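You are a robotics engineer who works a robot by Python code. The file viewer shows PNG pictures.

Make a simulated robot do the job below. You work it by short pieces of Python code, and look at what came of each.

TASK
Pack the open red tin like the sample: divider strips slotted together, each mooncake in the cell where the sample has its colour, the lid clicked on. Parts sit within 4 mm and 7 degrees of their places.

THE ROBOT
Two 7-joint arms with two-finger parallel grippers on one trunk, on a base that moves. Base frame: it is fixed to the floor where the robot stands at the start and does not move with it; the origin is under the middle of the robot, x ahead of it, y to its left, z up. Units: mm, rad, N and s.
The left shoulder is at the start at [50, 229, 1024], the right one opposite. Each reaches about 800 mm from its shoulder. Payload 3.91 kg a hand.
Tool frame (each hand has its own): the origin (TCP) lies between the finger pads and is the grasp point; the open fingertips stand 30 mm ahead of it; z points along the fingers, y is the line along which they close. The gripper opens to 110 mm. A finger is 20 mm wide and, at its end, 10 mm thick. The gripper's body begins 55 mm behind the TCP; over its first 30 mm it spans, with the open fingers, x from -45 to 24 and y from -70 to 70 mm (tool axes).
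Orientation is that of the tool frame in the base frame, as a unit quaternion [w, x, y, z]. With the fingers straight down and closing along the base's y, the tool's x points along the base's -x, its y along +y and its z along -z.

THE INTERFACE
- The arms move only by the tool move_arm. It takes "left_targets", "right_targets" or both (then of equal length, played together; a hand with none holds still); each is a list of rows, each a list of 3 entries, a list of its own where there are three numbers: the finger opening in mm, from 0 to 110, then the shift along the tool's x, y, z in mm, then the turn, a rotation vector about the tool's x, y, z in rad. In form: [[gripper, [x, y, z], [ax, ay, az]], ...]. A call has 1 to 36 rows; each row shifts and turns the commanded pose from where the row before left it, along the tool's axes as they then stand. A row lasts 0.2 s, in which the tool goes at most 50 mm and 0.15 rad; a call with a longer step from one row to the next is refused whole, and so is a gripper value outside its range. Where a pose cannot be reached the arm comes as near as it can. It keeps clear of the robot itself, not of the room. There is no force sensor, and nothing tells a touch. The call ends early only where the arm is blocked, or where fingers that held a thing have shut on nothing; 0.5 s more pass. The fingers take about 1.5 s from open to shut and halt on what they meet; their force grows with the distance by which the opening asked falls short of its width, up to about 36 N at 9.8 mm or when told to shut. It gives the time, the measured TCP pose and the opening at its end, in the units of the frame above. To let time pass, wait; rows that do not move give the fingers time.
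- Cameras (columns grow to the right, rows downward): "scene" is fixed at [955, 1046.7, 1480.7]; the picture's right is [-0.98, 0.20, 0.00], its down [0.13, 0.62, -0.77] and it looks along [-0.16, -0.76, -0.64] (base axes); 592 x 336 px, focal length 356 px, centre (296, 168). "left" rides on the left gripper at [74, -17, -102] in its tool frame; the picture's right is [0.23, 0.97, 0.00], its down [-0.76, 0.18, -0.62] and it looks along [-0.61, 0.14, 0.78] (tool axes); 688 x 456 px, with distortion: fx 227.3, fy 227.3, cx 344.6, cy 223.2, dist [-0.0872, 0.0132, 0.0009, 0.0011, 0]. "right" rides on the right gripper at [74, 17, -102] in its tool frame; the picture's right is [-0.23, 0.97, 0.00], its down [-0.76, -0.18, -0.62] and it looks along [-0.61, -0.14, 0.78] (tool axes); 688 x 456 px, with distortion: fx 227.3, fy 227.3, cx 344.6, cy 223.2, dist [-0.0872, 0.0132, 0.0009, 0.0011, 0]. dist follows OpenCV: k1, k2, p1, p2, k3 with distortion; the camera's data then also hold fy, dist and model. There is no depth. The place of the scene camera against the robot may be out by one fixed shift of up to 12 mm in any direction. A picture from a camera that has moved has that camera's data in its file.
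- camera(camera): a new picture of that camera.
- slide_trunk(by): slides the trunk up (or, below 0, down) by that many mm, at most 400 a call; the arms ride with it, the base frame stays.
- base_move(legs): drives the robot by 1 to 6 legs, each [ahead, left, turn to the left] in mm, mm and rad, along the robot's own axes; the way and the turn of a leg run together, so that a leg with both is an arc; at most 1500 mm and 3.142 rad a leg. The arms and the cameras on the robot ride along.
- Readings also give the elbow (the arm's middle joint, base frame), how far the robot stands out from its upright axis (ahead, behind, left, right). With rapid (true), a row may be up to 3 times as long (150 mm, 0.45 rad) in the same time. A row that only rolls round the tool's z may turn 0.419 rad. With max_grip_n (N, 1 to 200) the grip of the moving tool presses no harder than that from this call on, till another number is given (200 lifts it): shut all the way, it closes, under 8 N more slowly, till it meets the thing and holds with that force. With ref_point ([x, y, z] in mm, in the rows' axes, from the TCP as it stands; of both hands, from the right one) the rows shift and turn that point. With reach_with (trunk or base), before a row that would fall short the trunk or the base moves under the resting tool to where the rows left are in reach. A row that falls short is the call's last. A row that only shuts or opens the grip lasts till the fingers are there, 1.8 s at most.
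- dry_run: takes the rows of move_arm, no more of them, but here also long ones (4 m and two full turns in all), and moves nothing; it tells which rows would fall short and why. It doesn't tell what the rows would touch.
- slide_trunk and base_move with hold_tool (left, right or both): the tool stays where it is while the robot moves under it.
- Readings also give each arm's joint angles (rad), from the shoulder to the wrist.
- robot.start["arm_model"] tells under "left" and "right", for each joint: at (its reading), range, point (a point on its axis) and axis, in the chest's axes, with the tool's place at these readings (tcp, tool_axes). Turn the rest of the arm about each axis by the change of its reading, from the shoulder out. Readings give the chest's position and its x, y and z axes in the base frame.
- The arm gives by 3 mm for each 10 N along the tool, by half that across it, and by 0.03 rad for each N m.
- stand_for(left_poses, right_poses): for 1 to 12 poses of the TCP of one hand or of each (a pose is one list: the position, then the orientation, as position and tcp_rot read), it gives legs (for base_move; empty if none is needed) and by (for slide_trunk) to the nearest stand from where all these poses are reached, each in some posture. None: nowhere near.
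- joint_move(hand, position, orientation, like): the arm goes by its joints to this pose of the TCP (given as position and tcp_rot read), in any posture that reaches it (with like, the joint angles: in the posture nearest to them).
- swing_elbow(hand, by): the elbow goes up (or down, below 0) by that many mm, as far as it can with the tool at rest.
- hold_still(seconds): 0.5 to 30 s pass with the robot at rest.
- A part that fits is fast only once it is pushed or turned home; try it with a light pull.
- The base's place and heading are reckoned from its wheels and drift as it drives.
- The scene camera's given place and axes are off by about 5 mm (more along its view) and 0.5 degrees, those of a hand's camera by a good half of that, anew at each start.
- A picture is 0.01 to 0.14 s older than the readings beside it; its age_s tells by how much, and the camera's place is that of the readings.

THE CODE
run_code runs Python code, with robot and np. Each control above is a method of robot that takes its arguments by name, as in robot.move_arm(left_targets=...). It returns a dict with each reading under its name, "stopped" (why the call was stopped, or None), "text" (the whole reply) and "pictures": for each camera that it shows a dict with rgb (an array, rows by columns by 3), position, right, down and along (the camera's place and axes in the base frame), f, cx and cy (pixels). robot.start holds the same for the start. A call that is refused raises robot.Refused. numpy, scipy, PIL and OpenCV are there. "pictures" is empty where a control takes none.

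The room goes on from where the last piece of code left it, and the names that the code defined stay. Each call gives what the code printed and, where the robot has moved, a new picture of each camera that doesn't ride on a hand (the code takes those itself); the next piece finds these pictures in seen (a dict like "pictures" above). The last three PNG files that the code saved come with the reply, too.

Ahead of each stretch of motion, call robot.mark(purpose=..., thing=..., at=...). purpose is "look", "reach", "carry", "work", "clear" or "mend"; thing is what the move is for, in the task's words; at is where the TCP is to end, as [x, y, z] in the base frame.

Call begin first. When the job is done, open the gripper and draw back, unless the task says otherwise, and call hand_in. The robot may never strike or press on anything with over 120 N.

Request:
begin()

```text
The code runs in /workdir/runs/start0.
time: 0.0
left_position: [378.3, 173.2, 1069.7]
left_tcp_rot: [0.001, 0.0, 1.0, 0.001]
left_width: 110.0
left_joint angles: [1.963, 0.724, -1.279, 1.813, -1.114, 2.011, -1.904]
left_elbow: [274.8, 421.8, 1122.9]
right_position: [403.1, -103.5, 1065.9]
right_tcp_rot: [0.0, 0.001, 1.0, 0.0]
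right_width: 110.1
right_joint angles: [1.894, 0.496, -1.234, 1.67, -1.204, 2.011, -1.834]
right_elbow: [315.9, -361.5, 1121.0]
trunk travel left (down, up): [-244.0, 259.0]
robot x, y, heading: [-0.8, -0.0, -0.0]
stands out: [448.0, 295.0, 488.0, 427.0]
chest position: [-0.6, 0.0, 1024.7]
chest axes: [[1.0, 0.0, 0.0], [0.0, 1.0, 0.0], [0.0, 0.0, 1.0]]
at 0 s; pictures: scene
```

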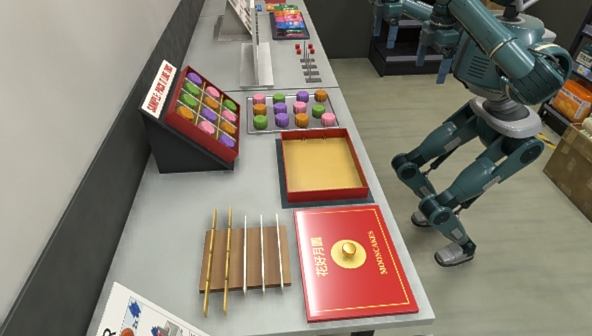

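```python
from PIL import Image
import cv2
print({k:v for k,v in robot.start.items() if k not in('pictures',)})
P={}
for c in ['scene','left','right']:
    r=robot.camera(camera=c)
    p=r['pictures'][c]; P[c]=p
    print({k:v for k,v in p.items() if k!='rgb'})
    im=Image.fromarray(p['rgb']); im=im.resize((im.width*(3 if c=='scene' else 2),im.height*(3 if c=='scene' else 2)),Image.LANCZOS); im.save(c+'.png')
```

```text
{'stopped': None, 'text': 'time: 0.0\nleft_position: [378.3, 173.2, 1069.7]\nleft_tcp_rot: [0.001, 0.0, 1.0, 0.001]\nleft_width: 110.0\nleft_joint angles: [1.963, 0.724, -1.279, 1.813, -1.114, 2.011, -1.904]\nleft_elbow: [274.8, 421.8, 1122.9]\nright_position: [403.1, -103.5, 1065.9]\nright_tcp_rot: [0.0, 0.001, 1.0, 0.0]\nright_width: 110.1\nright_joint angles: [1.894, 0.496, -1.234, 1.67, -1.204, 2.011, -1.834]\nright_elbow: [315.9, -361.5, 1121.0]\ntrunk travel left (down, up): [-244.0, 259.0]\nrobot x, y, heading: [-0.8, -0.0, -0.0]\nstands out: [448.0, 295.0, 488.0, 427.0]\nchest position: [-0.6, 0.0, 1024.7]\nchest axes: [[1.0, 0.0, 0.0], [0.0, 1.0, 0.0], [0.0, 0.0, 1.0]]', 'time': 0.0, 'left_position': [378.3, 173.2, 1069.7], 'left_tcp_rot': [0.001, 0.0, 1.0, 0.001], 'left_width': 110.0, 'left_joint angles': [1.963, 0.724, -1.279, 1.813, -1.114, 2.011, -1.904], 'left_elbow': [274.8, 421.8, 1122.9], 'right_position': [403.1, -103.5, 1065.9], 'right_tcp_rot': [0.0, 0.001, 1.0, 0.0], 'right_width': 110.1, 'right_joint angles': [1.894, 0.496, -1.234, 1.67, -1.204, 2.011, -1.834], 'right_elbow': [315.9, -361.5, 1121.0], 'trunk travel left (down, up)': [-244.0, 259.0], 'robot x, y, heading': [-0.8, -0.0, -0.0], 'stands out': [448.0, 295.0, 488.0, 427.0], 'chest position': [-0.6, 0.0, 1024.7], 'chest axes': [[1.0, 0.0, 0.0], [0.0, 1.0, 0.0], [0.0, 0.0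, 1.0]], 'arm_model': {'left': {'at': [1.96297, 0.72501, -1.27898, 1.81287, -1.11317, 2.00992, -1.90503], 'range': [[-1.15192, 2.96706], [-0.40143, 2.56563], [-2.56563, 2.56563], [0.03491, 2.51327], [-2.86234, 2.86234], [-2.00713, 2.00713], [-3.00197, 3.00197]], 'point': [[50.0, 164.6, 0.0], [50.0, 229.0, 0.0], [114.3, 290.7, 26.6], [273.9, 420.2, 98.9], [318.2, 347.6, 147.7], [378.8, 173.2, 234.4], [378.8, 173.2, 179.4]], 'axis': [[0.0, -1.0, 0.0], [-0.3823, 0.0, 0.9241], [-0.6916, -0.6632, -0.2861], [0.5424, -0.2154, -0.812], [-0.2972, 0.8549, -0.4252], [0.9446, 0.3283, -0.0002], [0.0002, 0.0001, 1.0]], 'slides': [False, False, False, False, False, False, False], 'tcp': [378.8, 173.2, 44.4], 'tool_axes': [[-1.0, -0.0002, 0.0002], [-0.0002, 1.0, -0.0001], [-0.0002, -0.0001, -1.0]]}, 'right': {'at': [1.89438, 0.4948, -1.23447, 1.67028, -1.2048, 2.00992, -1.83417], 'range': [[-1.15192, 2.96706], [-0.40143, 2.56563], [-2.56563, 2.56563], [0.03491, 2.51327], [-2.86234, 2.86234], [-2.00713, 2.00713], [-3.00197, 3.00197]], 'point': [[50.0, -164.6, 0.0], [50.0, -229.0, 0.0], [127.6, -273.2, 26.0], [315.1, -359.6, 95.8], [354.9, -283.5, 143.2], [403.0, -105.2, 229.9], [403.0, -105.2, 174.9]], 'axis': [[0.0, -1.0, 0.0], [0.3179, 0.0, -0.9481], [0.8344, -0.4749, 0.2798], [-0.4487, -0.2904, 0.8452], [0.2356, 0.8738, 0.4253], [-0.9656, 0.2602, 0.0002], [-0.0001, 0.0002, -1.0]], 'slides': [False, False, False, False, False, False, False], 'tcp': [402.9, -105.2, 39.9], 'tool_axes': [[-1.0, -0.0002, 0.0001], [-0.0002, 1.0, 0.0002], [-0.0001, 0.0002, -1.0]]}}}
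{'position': array([ 955. , 1046.7, 1480.7]), 'right': array([-0.9793,  0.2022,  0.    ]), 'down': array([ 0.1286,  0.6229, -0.7716]), 'along': array([-0.156 , -0.7557, -0.6361]), 'f': 356.0, 'cx': 296.0, 'cy': 168.0, 'age_s': 0.131}
{'position': array([ 306.4,  155.8, 1171.8]), 'right': array([-2.264e-01,  9.741e-01, -9.000e-04]), 'down': array([0.7614, 0.1775, 0.6237]), 'along': array([ 0.6075,  0.1404, -0.7818]), 'f': 227.3, 'cx': 344.6, 'cy': 223.2, 'fy': 227.3, 'dist': array([-0.0872,  0.0132,  0.0009,  0.0011,  0.    ]), 'model': 'radial', 'age_s': 0.126}
{'position': array([ 328.9,  -88.5, 1166.5]), 'right': array([ 0.2258,  0.9742, -0.0013]), 'down': array([ 0.7622, -0.1759,  0.623 ]), 'along': array([ 0.6066, -0.1418, -0.7823]), 'f': 227.3, 'cx': 344.6, 'cy': 223.2, 'fy': 227.3, 'dist': array([-0.0872,  0.0132,  0.0009,  0.0011,  0.    ]), 'model': 'radial', 'age_s': 0.118}
at 0 s; pictures: scene.png, left.png, right.png
```

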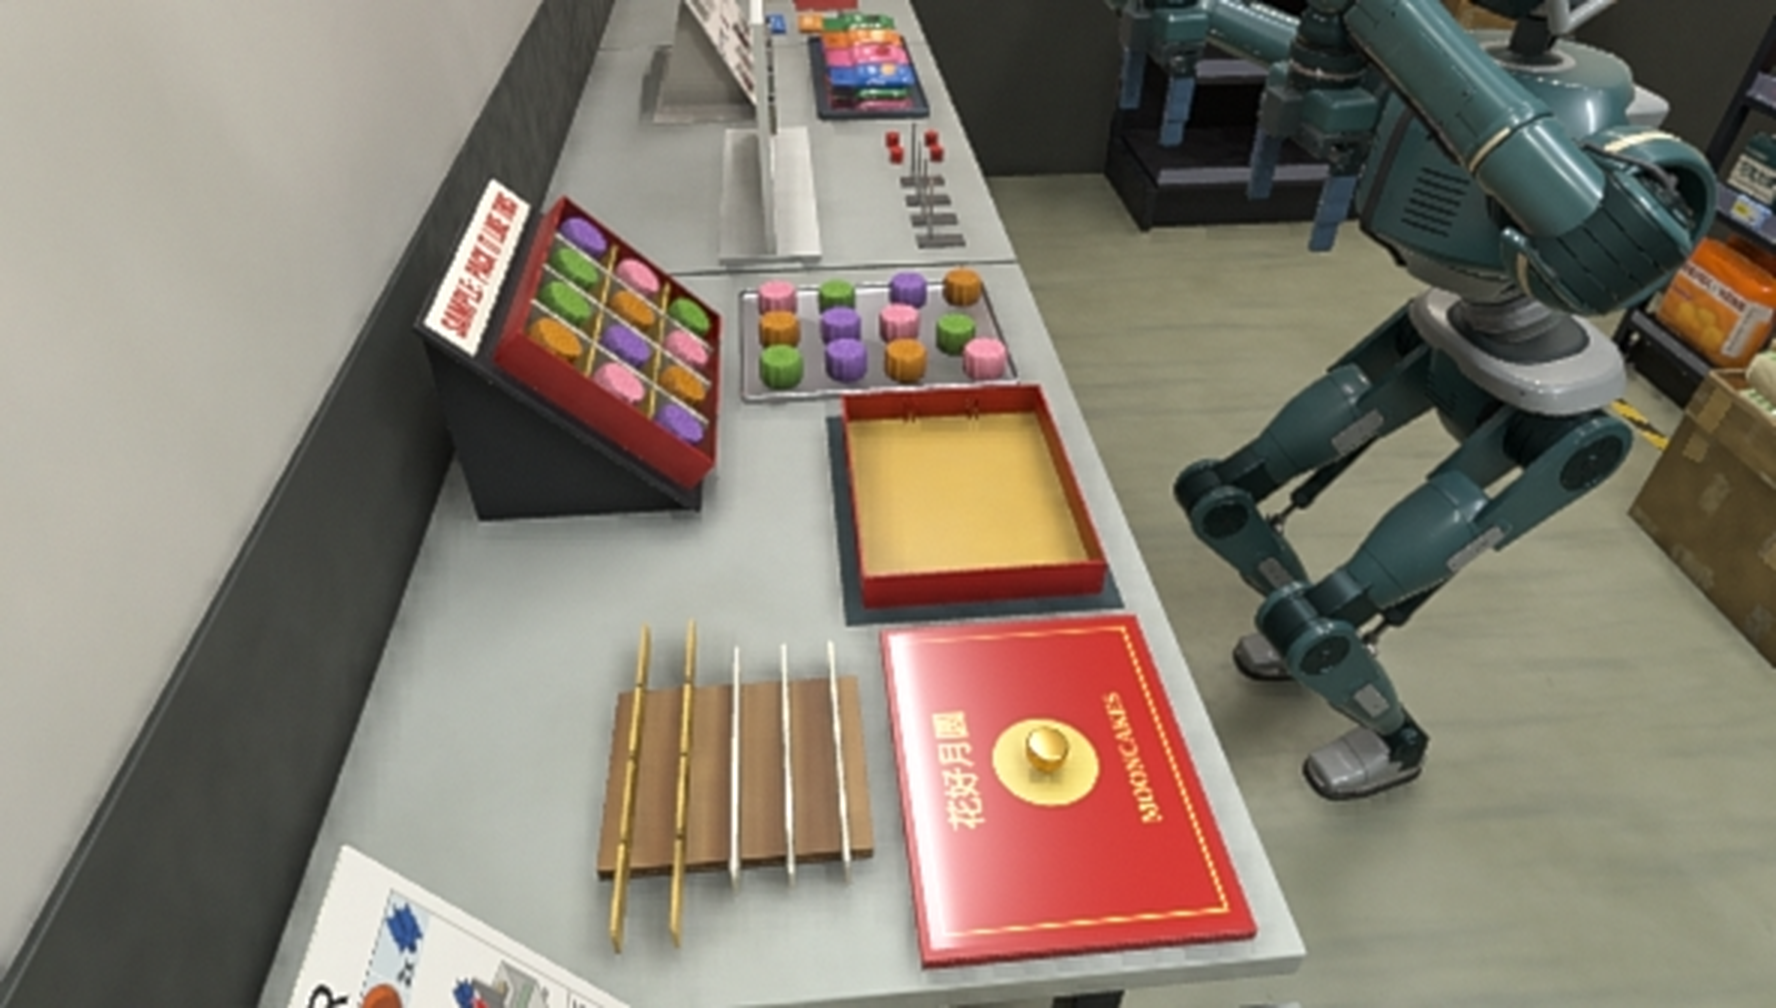

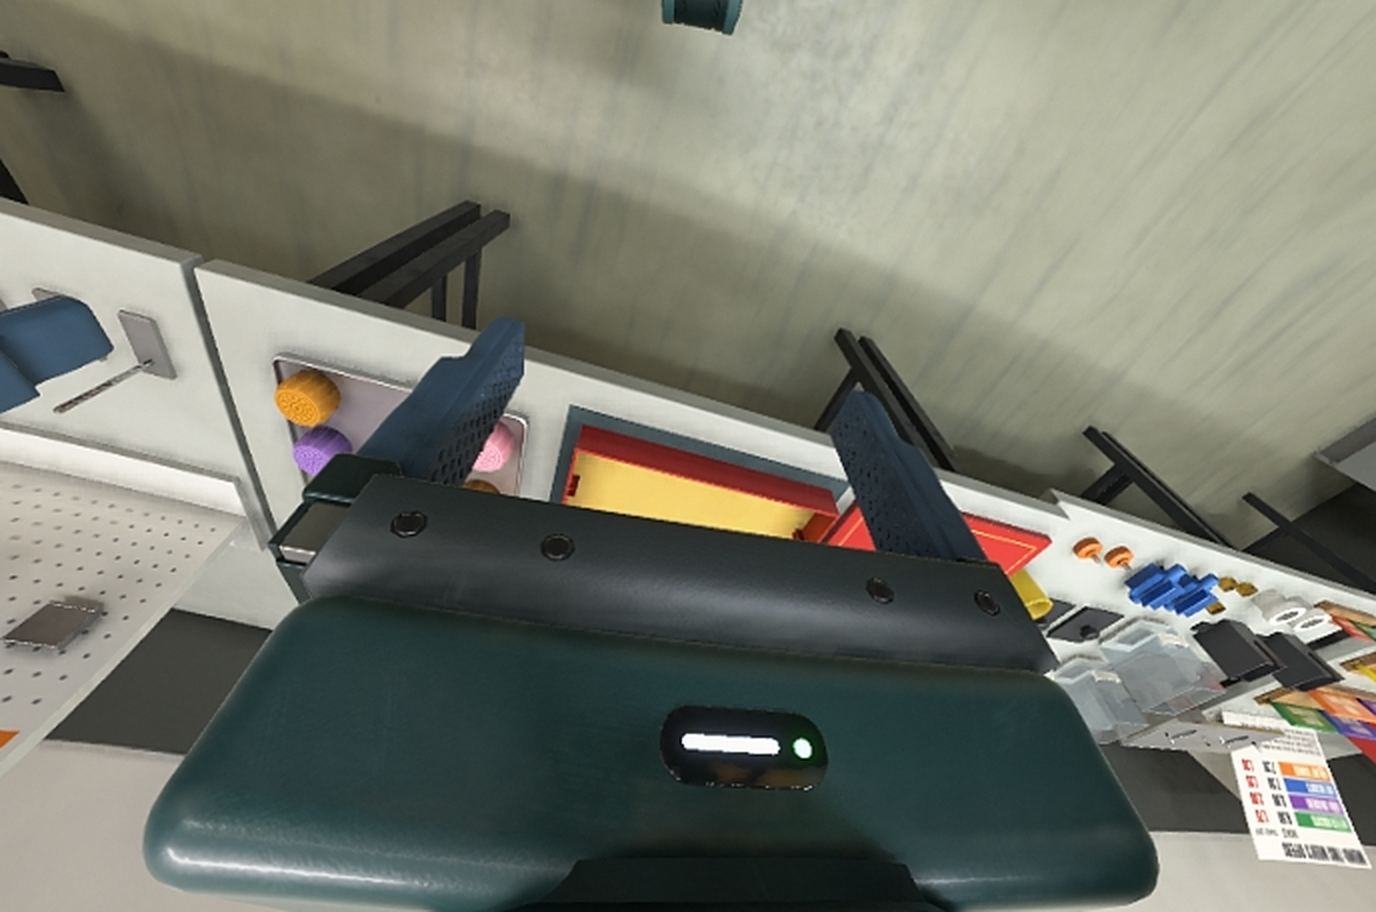

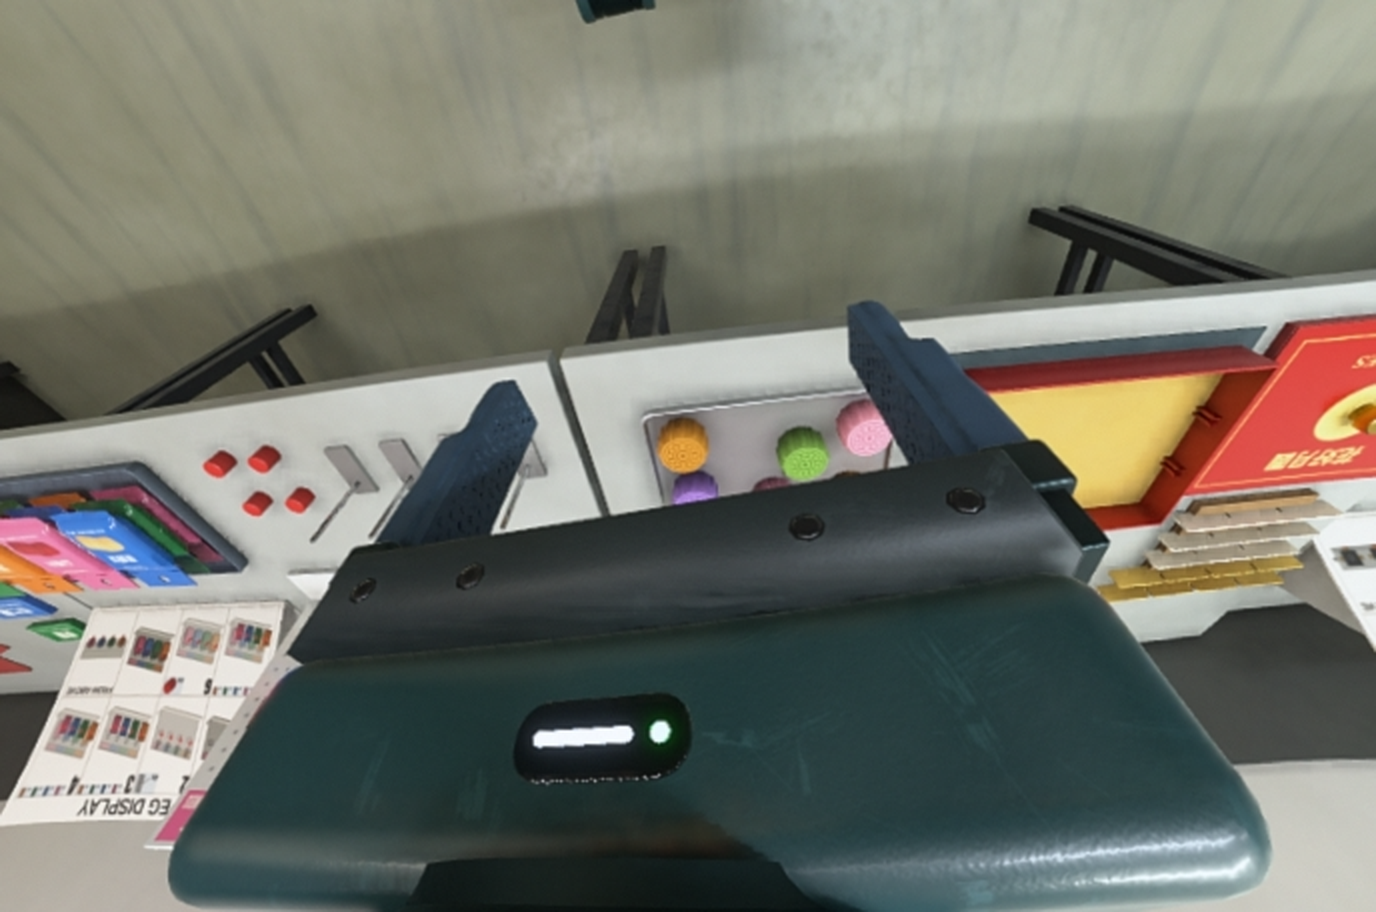

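```python
from PIL import ImageDraw
from scipy.spatial.transform import Rotation as Rot
from scipy.optimize import least_squares
def axes(p):
    R=np.array([p['right'],p['down'],p['along']],float)
    U,S,Vt=np.linalg.svd(R); return U@Vt
def ray(p,u,v):
    K=np.array([[p['f'],0,p['cx']],[0,p.get('fy',p['f']),p['cy']],[0,0,1.]])
    d=np.array(p.get('dist',np.zeros(5)),float)
    xy=cv2.undistortPointsIter(np.array([[[u,v]]],float),K,d,None,None,(3,100,1e-9))[0,0]
    r=axes(p).T@np.array([xy[0],xy[1],1.]); return r/np.linalg.norm(r)
def hit(p,u,v,z):
    r=ray(p,u,v); o=np.array(p['position'],float); return o+r*(z-o[2])/r[2]
def proj(p,X):
    X=np.atleast_2d(np.array(X,float)); c=(X-np.array(p['position']))@axes(p).T
    x=c[:,0]/c[:,2]; y=c[:,1]/c[:,2]
    k1,k2,p1,p2,k3=p.get('dist',np.zeros(5)); r2=x*x+y*y; f=1+k1*r2+k2*r2*r2+k3*r2**3
    xd=x*f+2*p1*x*y+p2*(r2+2*x*x); yd=y*f+p1*(r2+2*y*y)+2*p2*x*y
    return np.stack([p['f']*xd+p['cx'],p.get('fy',p['f'])*yd+p['cy']],1)
def tri(obs):
    A=np.zeros((3,3));b=np.zeros(3)
    for p,u,v in obs:
        r=ray(p,u,v);M=np.eye(3)-np.outer(r,r);A+=M;b+=M@np.array(p['position'])
    X=np.linalg.solve(A,b)
    return X,[np.round(proj(p,X)[0]-[u,v],1) for p,u,v in obs]
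def crop(p,x0,y0,x1,y1,s,name,pts=None,lines=None,step=10,grid=True):
    im=Image.fromarray(p['rgb']).crop((x0,y0,x1,y1)).resize((int((x1-x0)*s),int((y1-y0)*s)),Image.BICUBIC)
    d=ImageDraw.Draw(im)
    f=lambda u,v:((u+.5-x0)*s,(v+.5-y0)*s)
    if grid:
        for x in range((x0//step+1)*step,x1,step):
            X=f(x,0)[0]; d.line([X,0,X,8],fill=(0,255,255)); d.text((X+2,8),str(x),fill=(0,255,255))
        for y in range((y0//step+1)*step,y1,step):
            Y=f(0,y)[1]; d.line([0,Y,8,Y],fill=(0,255,255)); d.text((10,Y-5),str(y),fill=(0,255,255))
    if pts is not None:
        for u,v in proj(p,pts):
            X,Y=f(u,v); d.line([X-4,Y,X+4,Y],fill=(0,255,0)); d.line([X,Y-4,X,Y+4],fill=(0,255,0))
    if lines is not None:
        for a,b in lines:
            q=proj(p,np.linspace(a,b,20)); d.line([f(u,v) for u,v in q],fill=(0,255,255))
    im.save(name)
crop(P['scene'],235,80,385,215,8,'a.png')
crop(P['scene'],185,195,435,330,6,'b.png')
crop(P['scene'],135,50,255,180,8,'c.png')
```

```text
at 0 s; pictures: a.png, b.png, c.png
```

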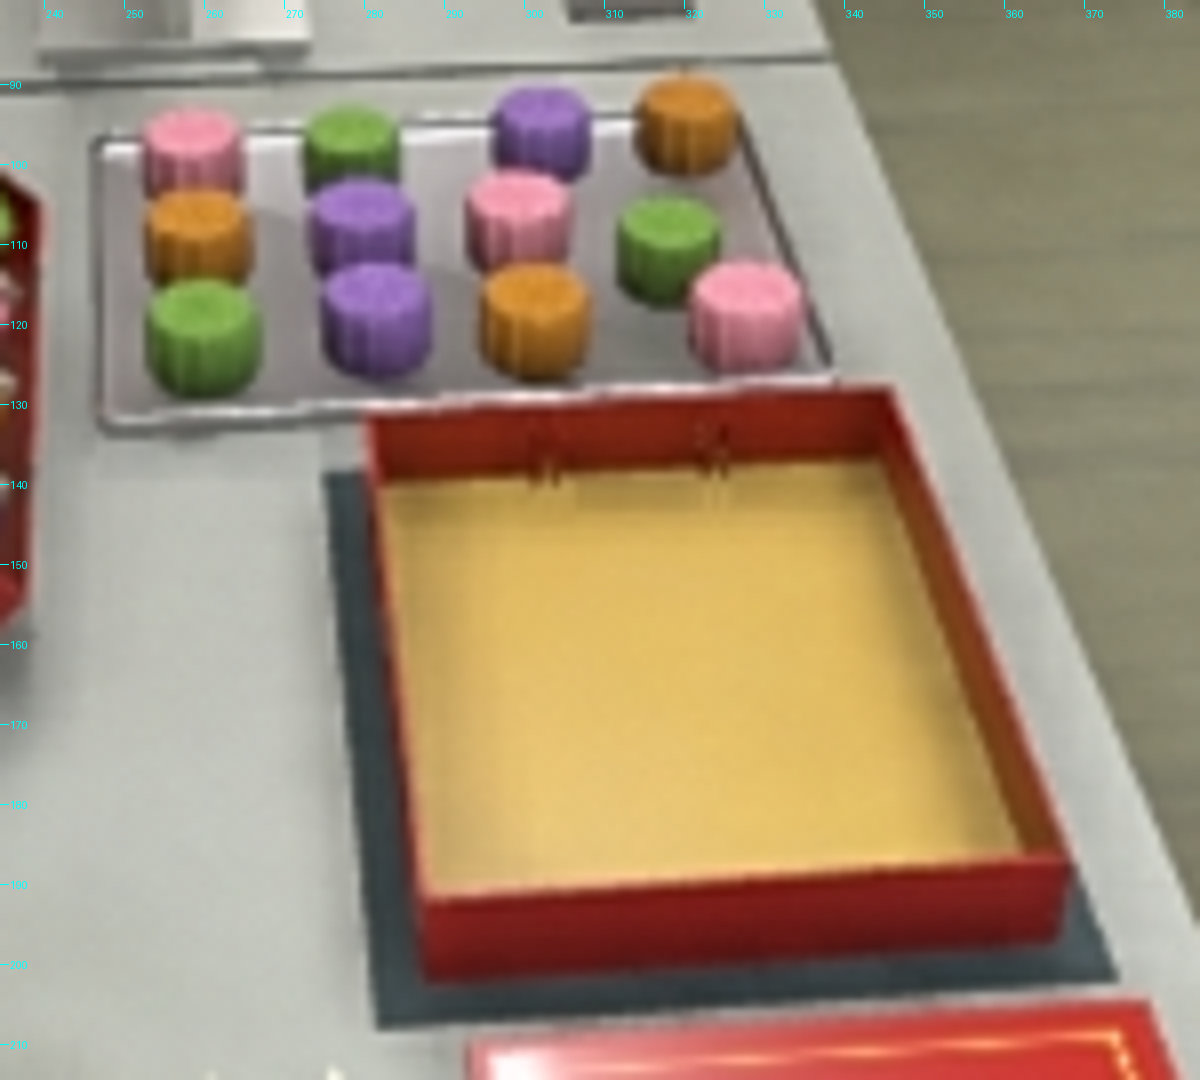

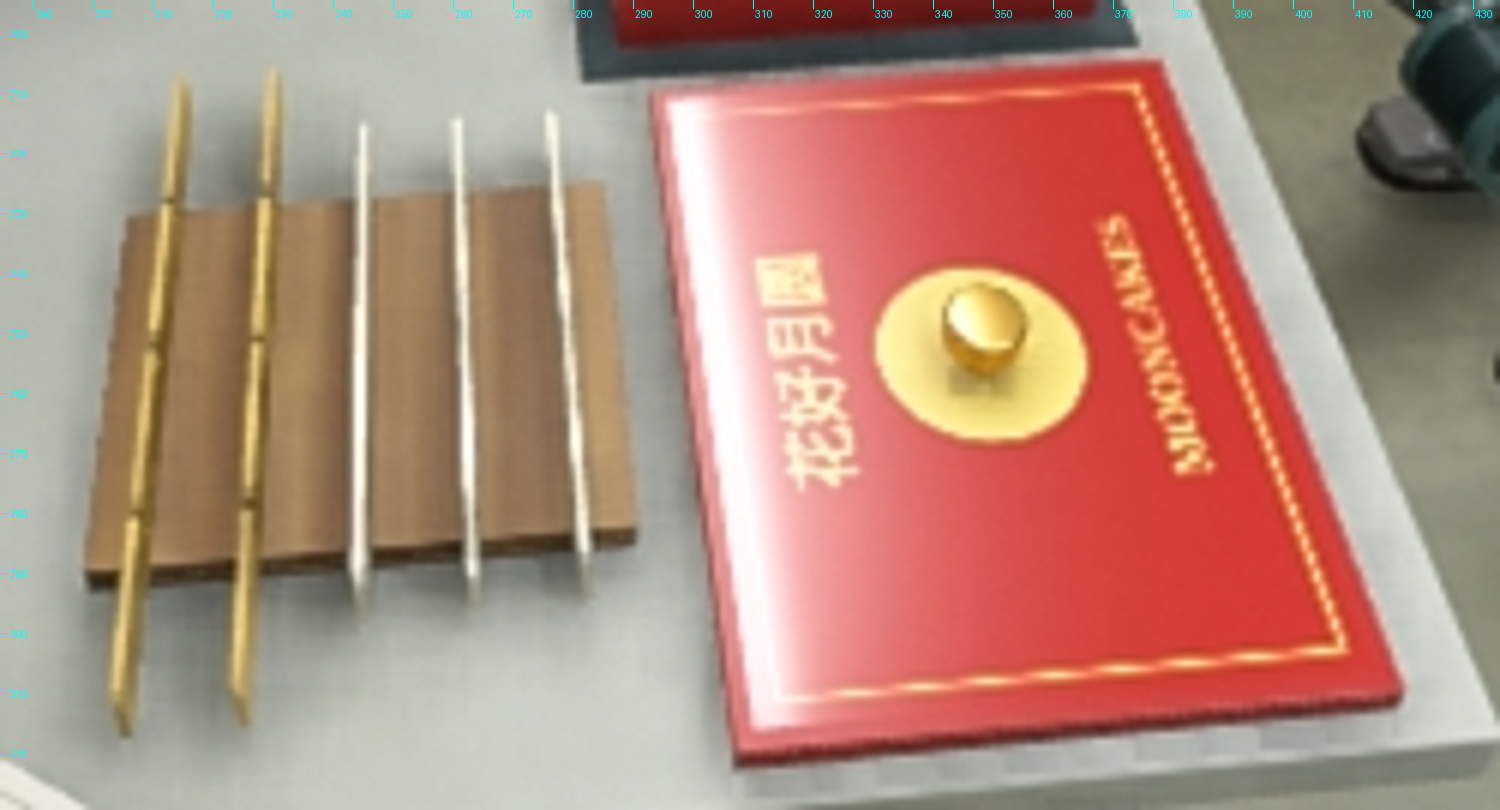

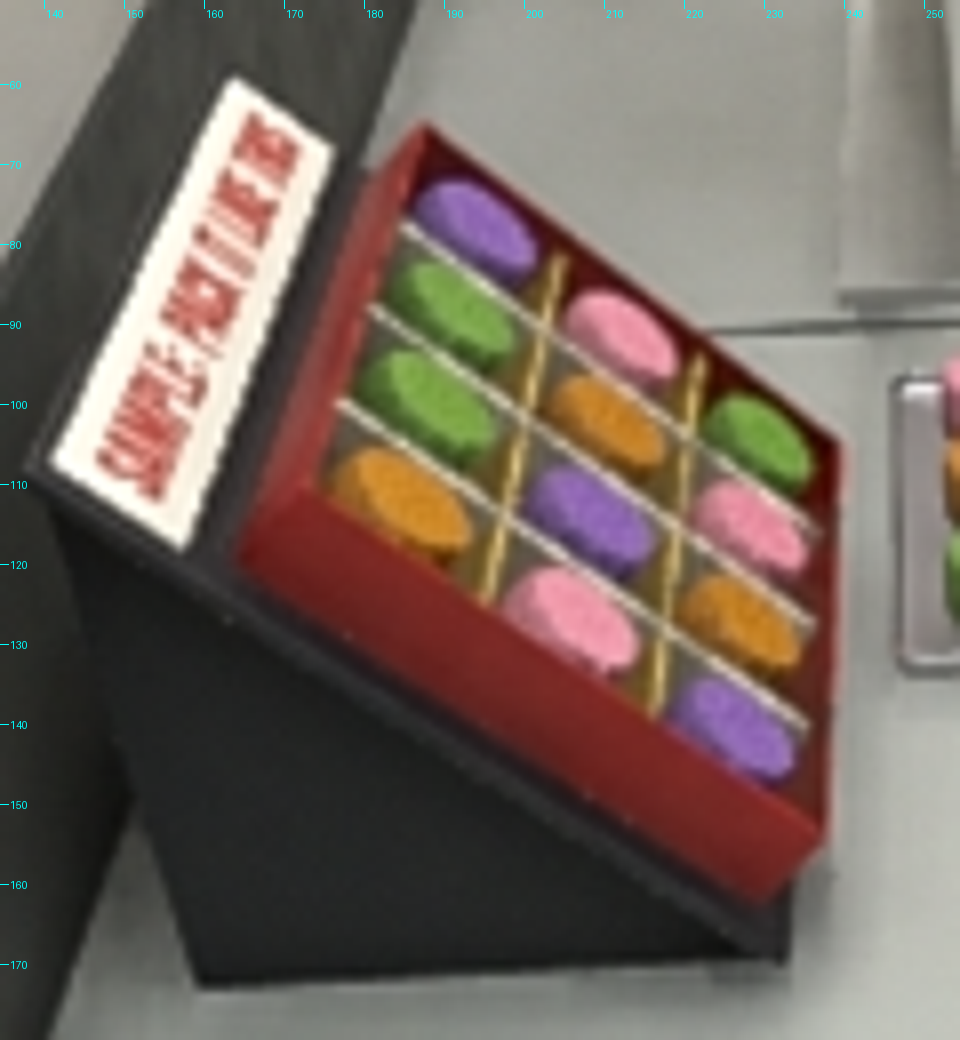

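```python
crop(P['right'],470,140,688,310,7,'a.png')
crop(P['left'],120,160,440,290,5,'b.png')
crop(P['right'],270,160,470,260,7,'c.png')
```

```text
at 0 s; pictures: a.png, b.png, c.png
```

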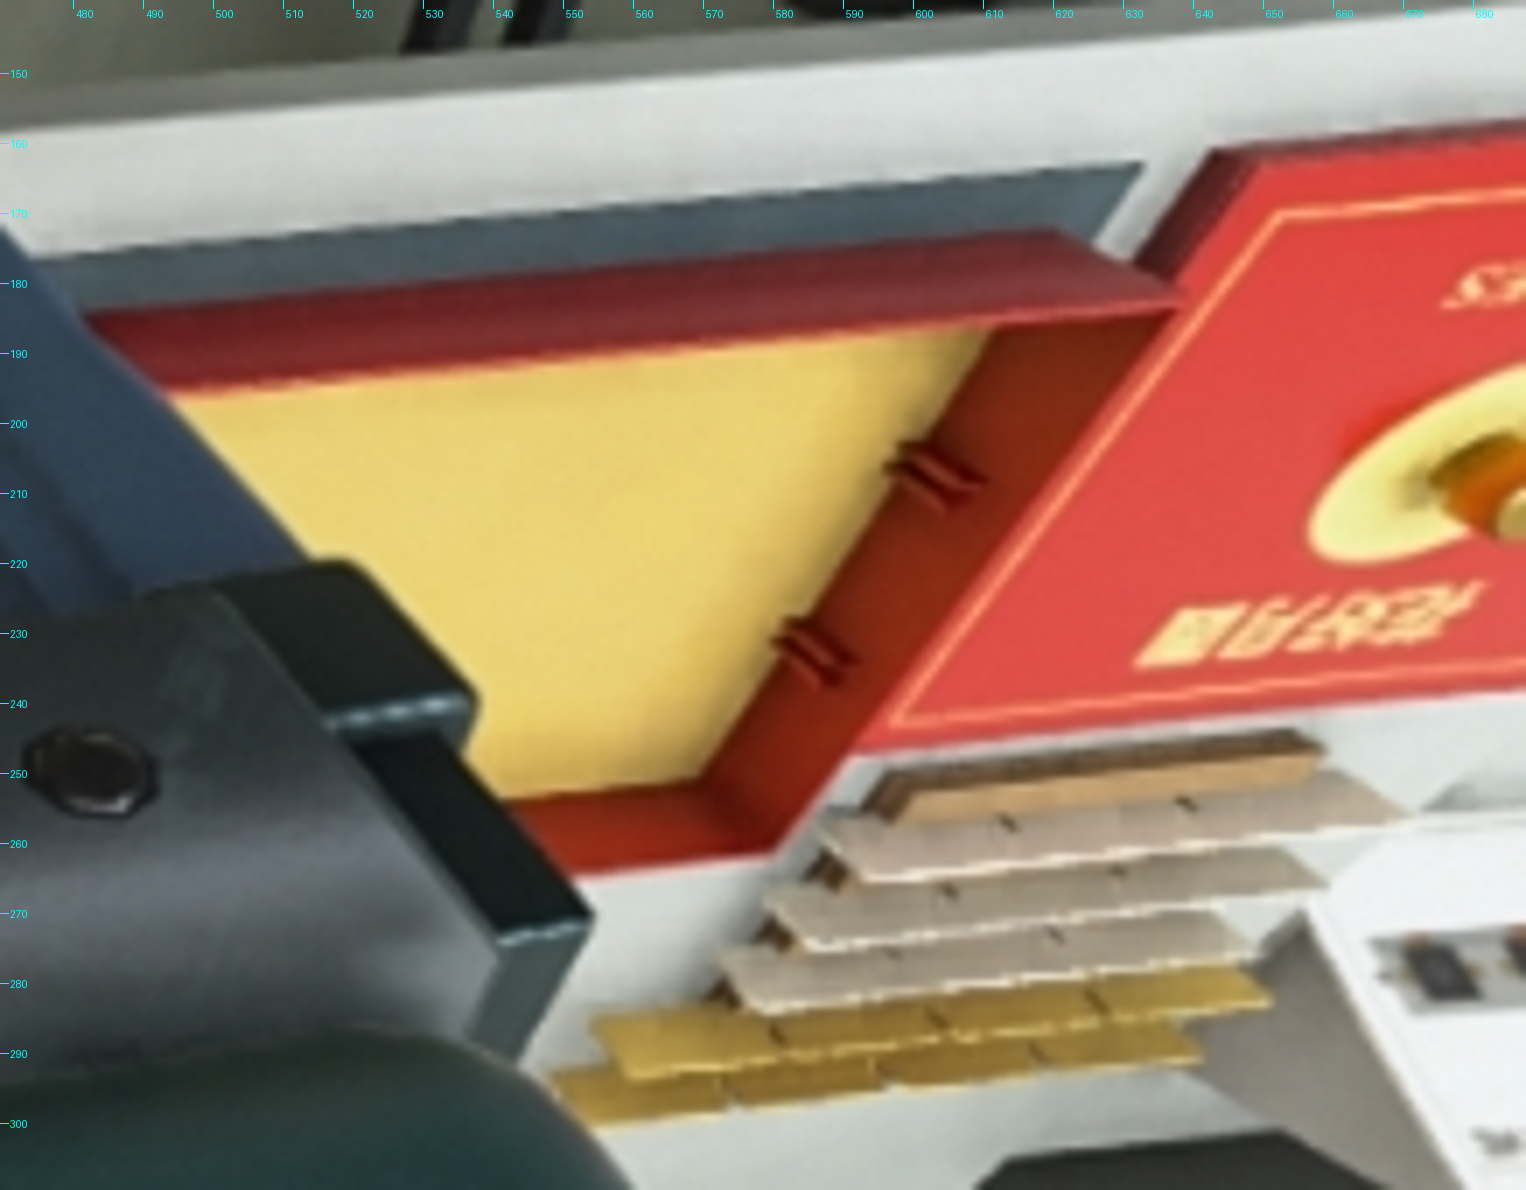

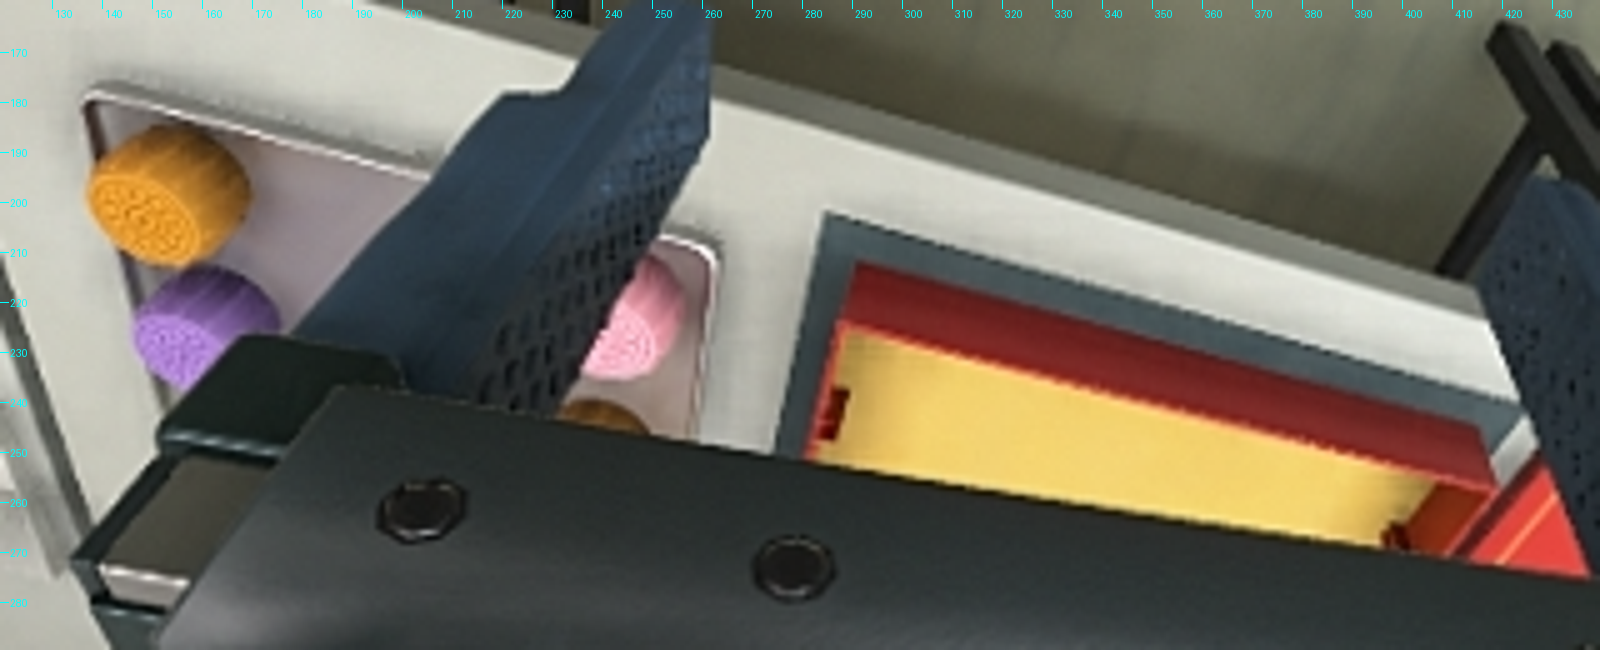

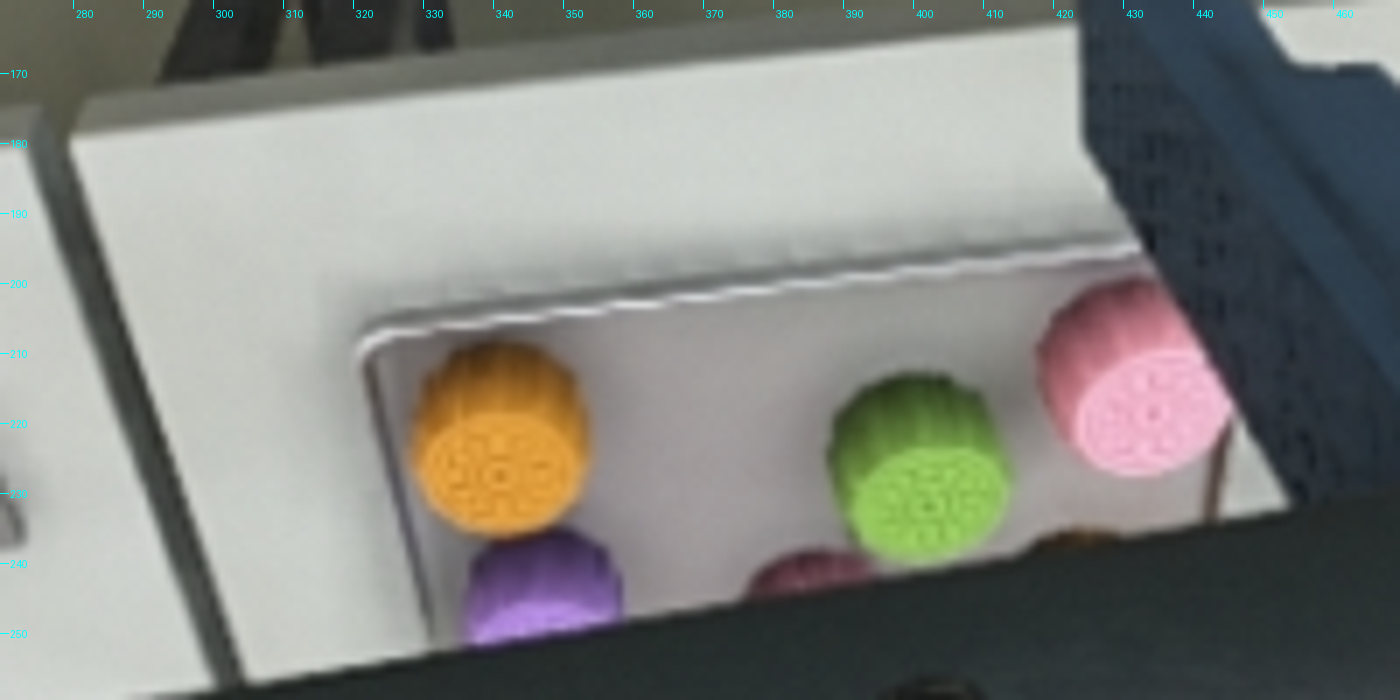

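```python
np.set_printoptions(precision=1,suppress=True)
S0,L0,R0=P['scene'],P['left'],P['right']
def c2(x0,y0,s): return lambda X,Y:(X/s+x0-.5,Y/s+y0-.5)
sa=c2(235,80,8); sb=c2(185,195,6); sc=c2(135,50,8); ra=c2(470,140,7); lb=c2(120,160,5); rc=c2(270,160,7)
T={
'mat nl':[(S0,*sa(1120,980)),(R0,*ra(1146,161)),(L0,*lb(1527,405))],
'tin nl top':[(S0,*sa(1072,858)),(R0,*ra(1190,298)),(L0,*lb(1497,487))],
'tin nl bot':[(S0,*sa(1058,941)),(R0,*ra(1057,229)),(L0,*lb(1479,427))],
'tin nr top':[(S0,*sa(893,386)),(L0,*lb(838,320))],
'tin fl top':[(S0,*sa(422,902)),(R0,*ra(775,853))],
'orange':[(S0,*sa(686,103)),(R0,*rc(502,474)),(L0,*lb(143,218))],
'pink':[(S0,*sa(747,287)),(R0,*rc(1154,412)),(L0,*lb(612,340))],
'green':[(S0,*sa(668,222)),(R0,*rc(928,505))],
'lid nr':[(S0,*sb(1160,59)),(R0,*ra(1260,165))],
'w1 r':[(S0,*sb(551,113)),(R0,*ra(868,880))],
'w1 l':[(S0,*sb(586,563)),(R0,*ra(1410,818))],
'w2 r':[(S0,*sb(457,119)),(R0,*ra(810,950))],
'w2 l':[(S0,*sb(472,569)),(R0,*ra(1330,885))],
'g1 r':[(S0,*sb(273,69)),(R0,*ra(628,1079))],
'g1 l':[(S0,*sb(236,693)),(R0,*ra(1274,1003))],
'g2 l':[(S0,*sb(116,700)),(R0,*ra(1205,1058))],
'rack nl':[(S0,*sb(637,526)),(R0,*ra(1326,749))],
'table nr':[(S0,*sa(833,66)),(R0,*rc(70,140)),(L0,195/2,269/2)],
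}
for k,o in T.items(): print(k,*tri(o))
print(tri(T['tin nl top'][1:]),tri(T['orange'][1:]),tri(T['mat nl'][1:]))
```

```text
mat nl [603.4 415.7 793.3] [array([ 1.1, -0.2]), array([-3. ,  3.5]), array([ 1.4, -1.4])]
tin nl top [619.  396.  834.5] [array([ 1.1, -0.1]), array([-2.8,  3.1]), array([ 1.2, -1.2])]
tin nl bot [618.9 397.  796.4] [array([1.2, 0. ]), array([-2.3,  3.3]), array([ 1. , -1.3])]
tin nr top [592.7 109.7 836.1] [array([-0., -0.]), array([ 0., -0.])]
tin fl top [835.5 376.5 833.2] [array([1.7, 1.1]), array([-1.2,  2. ])]
orange [ 607.4 -161.3  826.9] [array([0.5, 0.3]), array([-0.5,  2.9]), array([ 1. , -1.6])]
pink [625.8  18.7 829.4] [array([0.9, 1. ]), array([0.3, 3.6]), array([-0.8, -1.6])]
green [644.  -46.4 827.4] [array([1.1, 0.9]), array([-0.9,  2.4])]
lid nr [601.7 436.5 802.7] [array([1.8, 0.3]), array([-2.7,  2.2])]
w1 r [875.3 435.7 823.8] [array([1.5, 1. ]), array([-0.9,  1.5])]
w1 l [896.2 643.6 821.5] [array([2.2, 1.1]), array([-1.7,  1.6])]
w2 r [914.6 431.3 824.1] [array([1.4, 1. ]), array([-0.8,  1.4])]
w2 l [934.4 639.2 822.3] [array([2.5, 1.4]), array([-1.6,  1.8])]
g1 r [987.8 387.9 824.7] [array([1.3, 1.1]), array([-0.6,  1.4])]
g1 l [1016.3  668.6  823.5] [array([2.2, 1.3]), array([-1.1,  1.4])]
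g2 l [1054.6  663.5  823.9] [array([2.1, 1.4]), array([-0.9,  1.4])]
rack nl [874.  620.9 802.3] [array([2.2, 1. ]), array([-1.7,  1.6])]
table nr [ 501.  -254.5  788.5] [array([0.6, 0.5]), array([0.2, 3.8]), array([-0.2, -2.4])]
(array([607.7, 385. , 845.7]), [array([0.8, 1.9]), array([ 0.1, -1.7])]) (array([ 601.6, -157.7,  832.3]), [array([0.6, 2.1]), array([ 0.2, -2.2])]) (array([591.2, 402.3, 807.7]), [array([0.8, 2.1]), array([ 0.1, -1.9])])
at 0 s; pictures: none, as the robot has not moved
```

```python
crop(S0,360,0,592,280,4,'a.png',step=20)
def hity(p,u,v,y):
    r=ray(p,u,v); o=np.array(p['position'],float); return o+r*(y-o[1])/r[1]
for y in (80,100,120,150): print(y,hity(S0,420,205,y),hity(S0,392,163,-y))
print(hity(S0,469,105,0),hity(S0,453,70,0),hity(S0,541,125,0))
print(hit(S0,435,258,20),hit(S0,412,219,20),hit(S0,474,255,10))
def Rdown(yaw,tilt=0):
    # yaw about base z from default (tool x=-X, y=+Y); tilt about tool y
    return Rot.from_euler('z',yaw,degrees=True)*Rot.from_quat([0,1,0,0])*Rot.from_euler('y',tilt,degrees=True)
def q4(R): q=R.as_quat(); return [float(q[3]),float(q[0]),float(q[1]),float(q[2])]
def pose(p,R): return [float(a) for a in p]+q4(R)
for yaw in (-95.5,84.5):
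    lp=[pose([1040,523,840],Rdown(yaw)),pose([1040,523,900],Rdown(yaw)),pose([750,240,835],Rdown(yaw)),pose([678,246,835],Rdown(yaw)),pose([885,540,840],Rdown(yaw)),pose([714,170,840],Rdown(-5.5))]
    try:
        r=robot.stand_for(left_poses=lp); print(r['text'])
    except Exception as e: print(e)
```

```text
80 [201.3  80.  364.8] [285.4 -80.  488.4]
100 [216.9 100.  387.9] [ 273.5 -100.   470.8]
120 [232.5 120.  411. ] [ 261.6 -120.   453.2]
150 [255.9 150.  445.6] [ 243.8 -150.   426.7]
[ 62.3   0.  799.6] [176.4   0.  951.5] [-324.3    0.   659.3]
[ 65.9 134.1  20. ] [  61.5 -128.3   20. ] [-140.5  150.8   10. ]
legs: [[375.0, 300.0, 0.0], [0.0, 0.0, -0.524]]
by: 0.0
legs: [[375.0, 300.0, 0.0], [0.0, 0.0, -0.524]]
by: 0.0
at 0 s; pictures: scene, a.png
```

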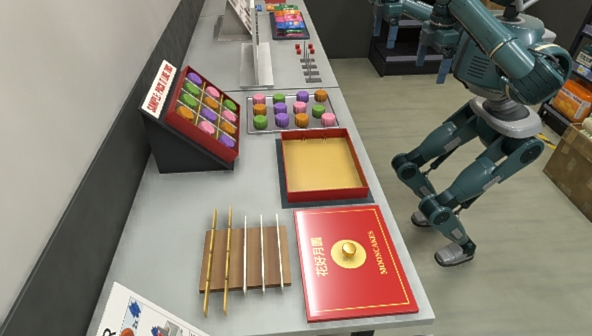

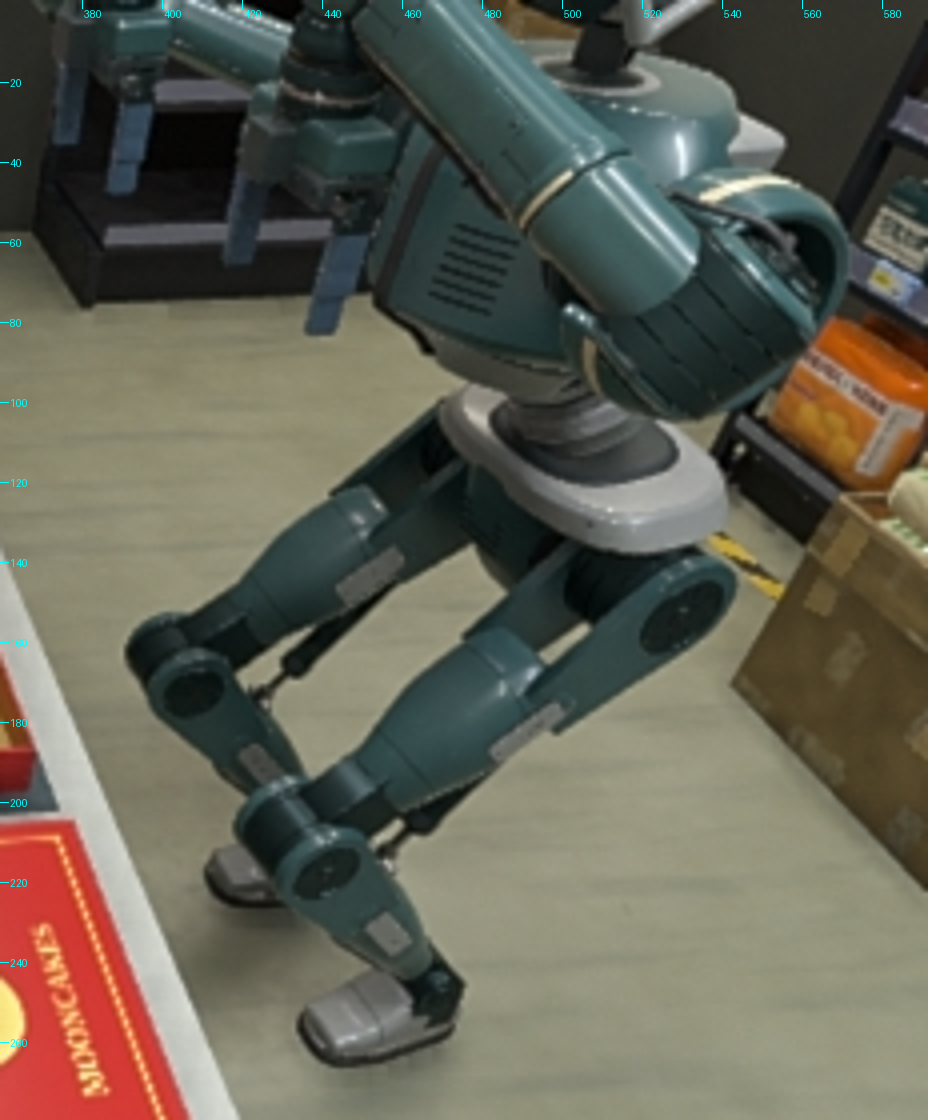

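```python
cpx={'p1':(193,135),'g1':(352,131),'v1':(542,111),'o1':(686,102),'o2':(198,215),'v2':(363,204),'p2':(519,196),'g2':(668,221),'g3':(203,306),'v3':(377,288),'o3':(535,289),'p3':(747,287)}
TH=-5.5
def Rz(d): return Rot.from_euler('z',d,degrees=True)
tb=lambda X:Rz(-TH).apply(X); bt=lambda X:Rz(TH).apply(X)
cake0={k:hit(S0,*sa(*v),827) for k,v in cpx.items()}
for k,v in cake0.items(): print(k,v,tb(v))
print('sample base',hit(S0,*sc(785,962),790),hit(S0,*sc(200,988),790),tb(hit(S0,*sc(785,962),790)))
AM=robot.start['arm_model']
def qR(q): return Rot.from_quat([q[1],q[2],q[3],q[0]])
def row(p0,R0_,p1,R1,g): return [float(g),[float(a) for a in R0_.inv().apply(np.array(p1,float)-p0)],[float(a) for a in (R0_.inv()*R1).as_rotvec()]]
def dry(hand,stand,poses):
    a,b,h=stand; o=bt([a,b,0]); Rb=Rz(TH+h)
    p=np.array(robot.start[hand+'_position']);R=qR(robot.start[hand+'_tcp_rot']);rows=[]
    for (X,yaw) in poses:
        p1=Rb.inv().apply(bt(X)-o);R1=Rb.inv()*Rdown(TH+yaw)
        rows.append(row(p,R,p1,R1,60));p,R=p1,R1
    try: return robot.dry_run(**{hand+'_targets':rows})
    except robot.Refused as e: return {'text':'REF '+str(e)}
for st in [(325,290,-10),(350,280,0),(335,280,-5)]:
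    print(st)
    print(dry('left',st,[([985,620,900],90),([985,620,835],90),([985,620,900],90),([652,310,900],90),([652,310,830],90),([652,310,900],90),([830,620,900],90),([687,240,900],180),([687,240,830],180)])['text'])
    print(dry('right',st,[([620,-102,900],45),([850,-110,900],45),([850,-110,835],45),([850,-110,900],45),([617,415,900],45),([617,415,835],45),([617,205,835],45),([757,415,835],45)])['text'])
```

```text
p1 [ 847.5 -179.9  827. ] [860.8 -97.9 827. ]
g1 [ 772.5 -168.5  827. ] [785.1 -93.7 827. ]
v1 [ 679.1 -169.8  827. ] [ 692.3 -104.   827. ]
o1 [ 608.6 -164.7  827. ] [ 621.5 -105.6  827. ]
o2 [ 854.6 -103.8  827. ] [860.6 -21.4 827. ]
v2 [779.1 -98.5 827. ] [785.  -23.4 827. ]
p2 [707.4 -91.2 827. ] [712.8 -23.  827. ]
g2 [645.7 -55.1 827. ] [648.   7. 827.]
g3 [862.3 -24.9 827. ] [860.7  57.9 827. ]
v3 [785.5 -24.3 827. ] [784.2  51.1 827. ]
o3 [717.7  -9.5 827. ] [715.3  59.4 827. ]
p3 [626.    7.7 827. ] [622.4  67.7 827. ]
sample base [975.5 195.4 790. ] [1191.3  166.4  790. ] [952.2 288.  790. ]
(325, 290, -10)
every row is in reach
right hand would fall short: row 1, 2, 3, 4, 5, 8 (row 1: joint 6, 7 at its end (1 is at the shoulder); short by 49.0 mm and 0.175 rad; the last pose is in reach with the trunk moved by 50.0 mm; with reach_with the robot looks for a place from which the rows are in reach)
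(350, 280, 0)
every row is in reach
right hand would fall short: row 1, 2, 3, 4, 5, 8 (row 1: joint 7 at its end (1 is at the shoulder); short by 51.0 mm and 0.122 rad; the last pose is in reach with the trunk moved by 50.0 mm; with reach_with the robot looks for a place from which the rows are in reach)
(335, 280, -5)
every row is in reach
right hand would fall short: row 1, 2, 3, 4, 5, 8 (row 1: joint 6, 7 at its end (1 is at the shoulder); short by 41.0 mm and 0.122 rad; the last pose is in reach with the trunk moved by 50.0 mm; with reach_with the robot looks for a place from which the rows are in reach)
at 0 s; pictures: scene
```

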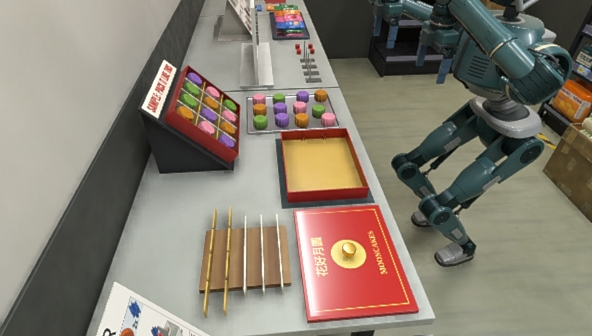

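```python
for st in [(310,290,-10),(325,290,-10),(335,280,-5),(320,270,-8)]:
    print(st)
    print(dry('left',st,[([985,620,950],90),([985,620,835],90),([985,620,900],90),([652,310,900],90),([652,310,830],90),([652,310,900],90),([830,620,900],90),([687,240,900],180),([687,240,830],180),([670,640,900],180),([670,640,835],180),([670,640,835],90)])['text'])
    for y in (-135,-90):
        print(y,dry('right',st,[([620,-102,900],y),([860,-100,900],y),([860,-100,835],y),([860,-100,900],y),([617,415,900],y),([617,415,835],y),([617,205,835],y),([757,415,835],y)])['text'])
```

```text
(310, 290, -10)
every row is in reach
-135 right hand would fall short: row 5, 6, 7, 8 (row 5: the arm would meet the other arm; short by 132.0 mm and 0.0 rad; the last pose is in reach with the trunk moved by 50.0 mm; with reach_with the robot looks for a place from which the rows are in reach)
-90 right hand would fall short: row 5, 6, 7, 8 (row 5: the arm would meet the other arm; short by 130.0 mm and 0.0 rad; the last pose is in reach with the trunk moved by 50.0 mm; with reach_with the robot looks for a place from which the rows are in reach)
(325, 290, -10)
every row is in reach
-135 right hand would fall short: row 8 (row 8: the arm would meet the other arm; short by 128.0 mm and 0.0 rad; the last pose is in reach with the trunk moved by 50.0 mm; with reach_with the robot looks for a place from which the rows are in reach)
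-90 right hand would fall short: row 8 (row 8: the arm would meet the other arm; short by 130.0 mm and 0.0 rad; the last pose is in reach with the trunk moved by 50.0 mm; with reach_with the robot looks for a place from which the rows are in reach)
(335, 280, -5)
every row is in reach
-135 right hand would fall short: row 8 (row 8: the arm would meet the other arm; short by 107.0 mm and 0.0 rad; the last pose is in reach with the trunk moved by 50.0 mm; with reach_with the robot looks for a place from which the rows are in reach)
-90 right hand would fall short: row 8 (row 8: the arm would meet the other arm; short by 108.0 mm and 0.0 rad; the last pose is in reach with the trunk moved by 50.0 mm; with reach_with the robot looks for a place from which the rows are in reach)
(320, 270, -8)
every row is in reach
-135 right hand would fall short: row 5, 6, 7, 8 (row 5: the arm would meet the other arm; short by 132.0 mm and 0.0 rad; no clear posture reaches the last pose from here; it does with the base 100.0 mm ahead and 0.0 to the left; it does with the tool turned by [0.157, 0.209, 0.0] rad about the base axes; with reach_with the robot looks for a place from which the rows are in reach)
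-90 right hand would fall short: row 5, 6, 8 (row 5: the arm would meet the other arm; short by 132.0 mm and 0.0 rad; no clear posture reaches the last pose from here; it does with the base 100.0 mm ahead and 0.0 to the left; it does with the tool turned by [0.157, 0.209, 0.0] rad about the base axes; with reach_with the robot looks for a place from which the rows are in reach)
at 0 s; pictures: scene
```

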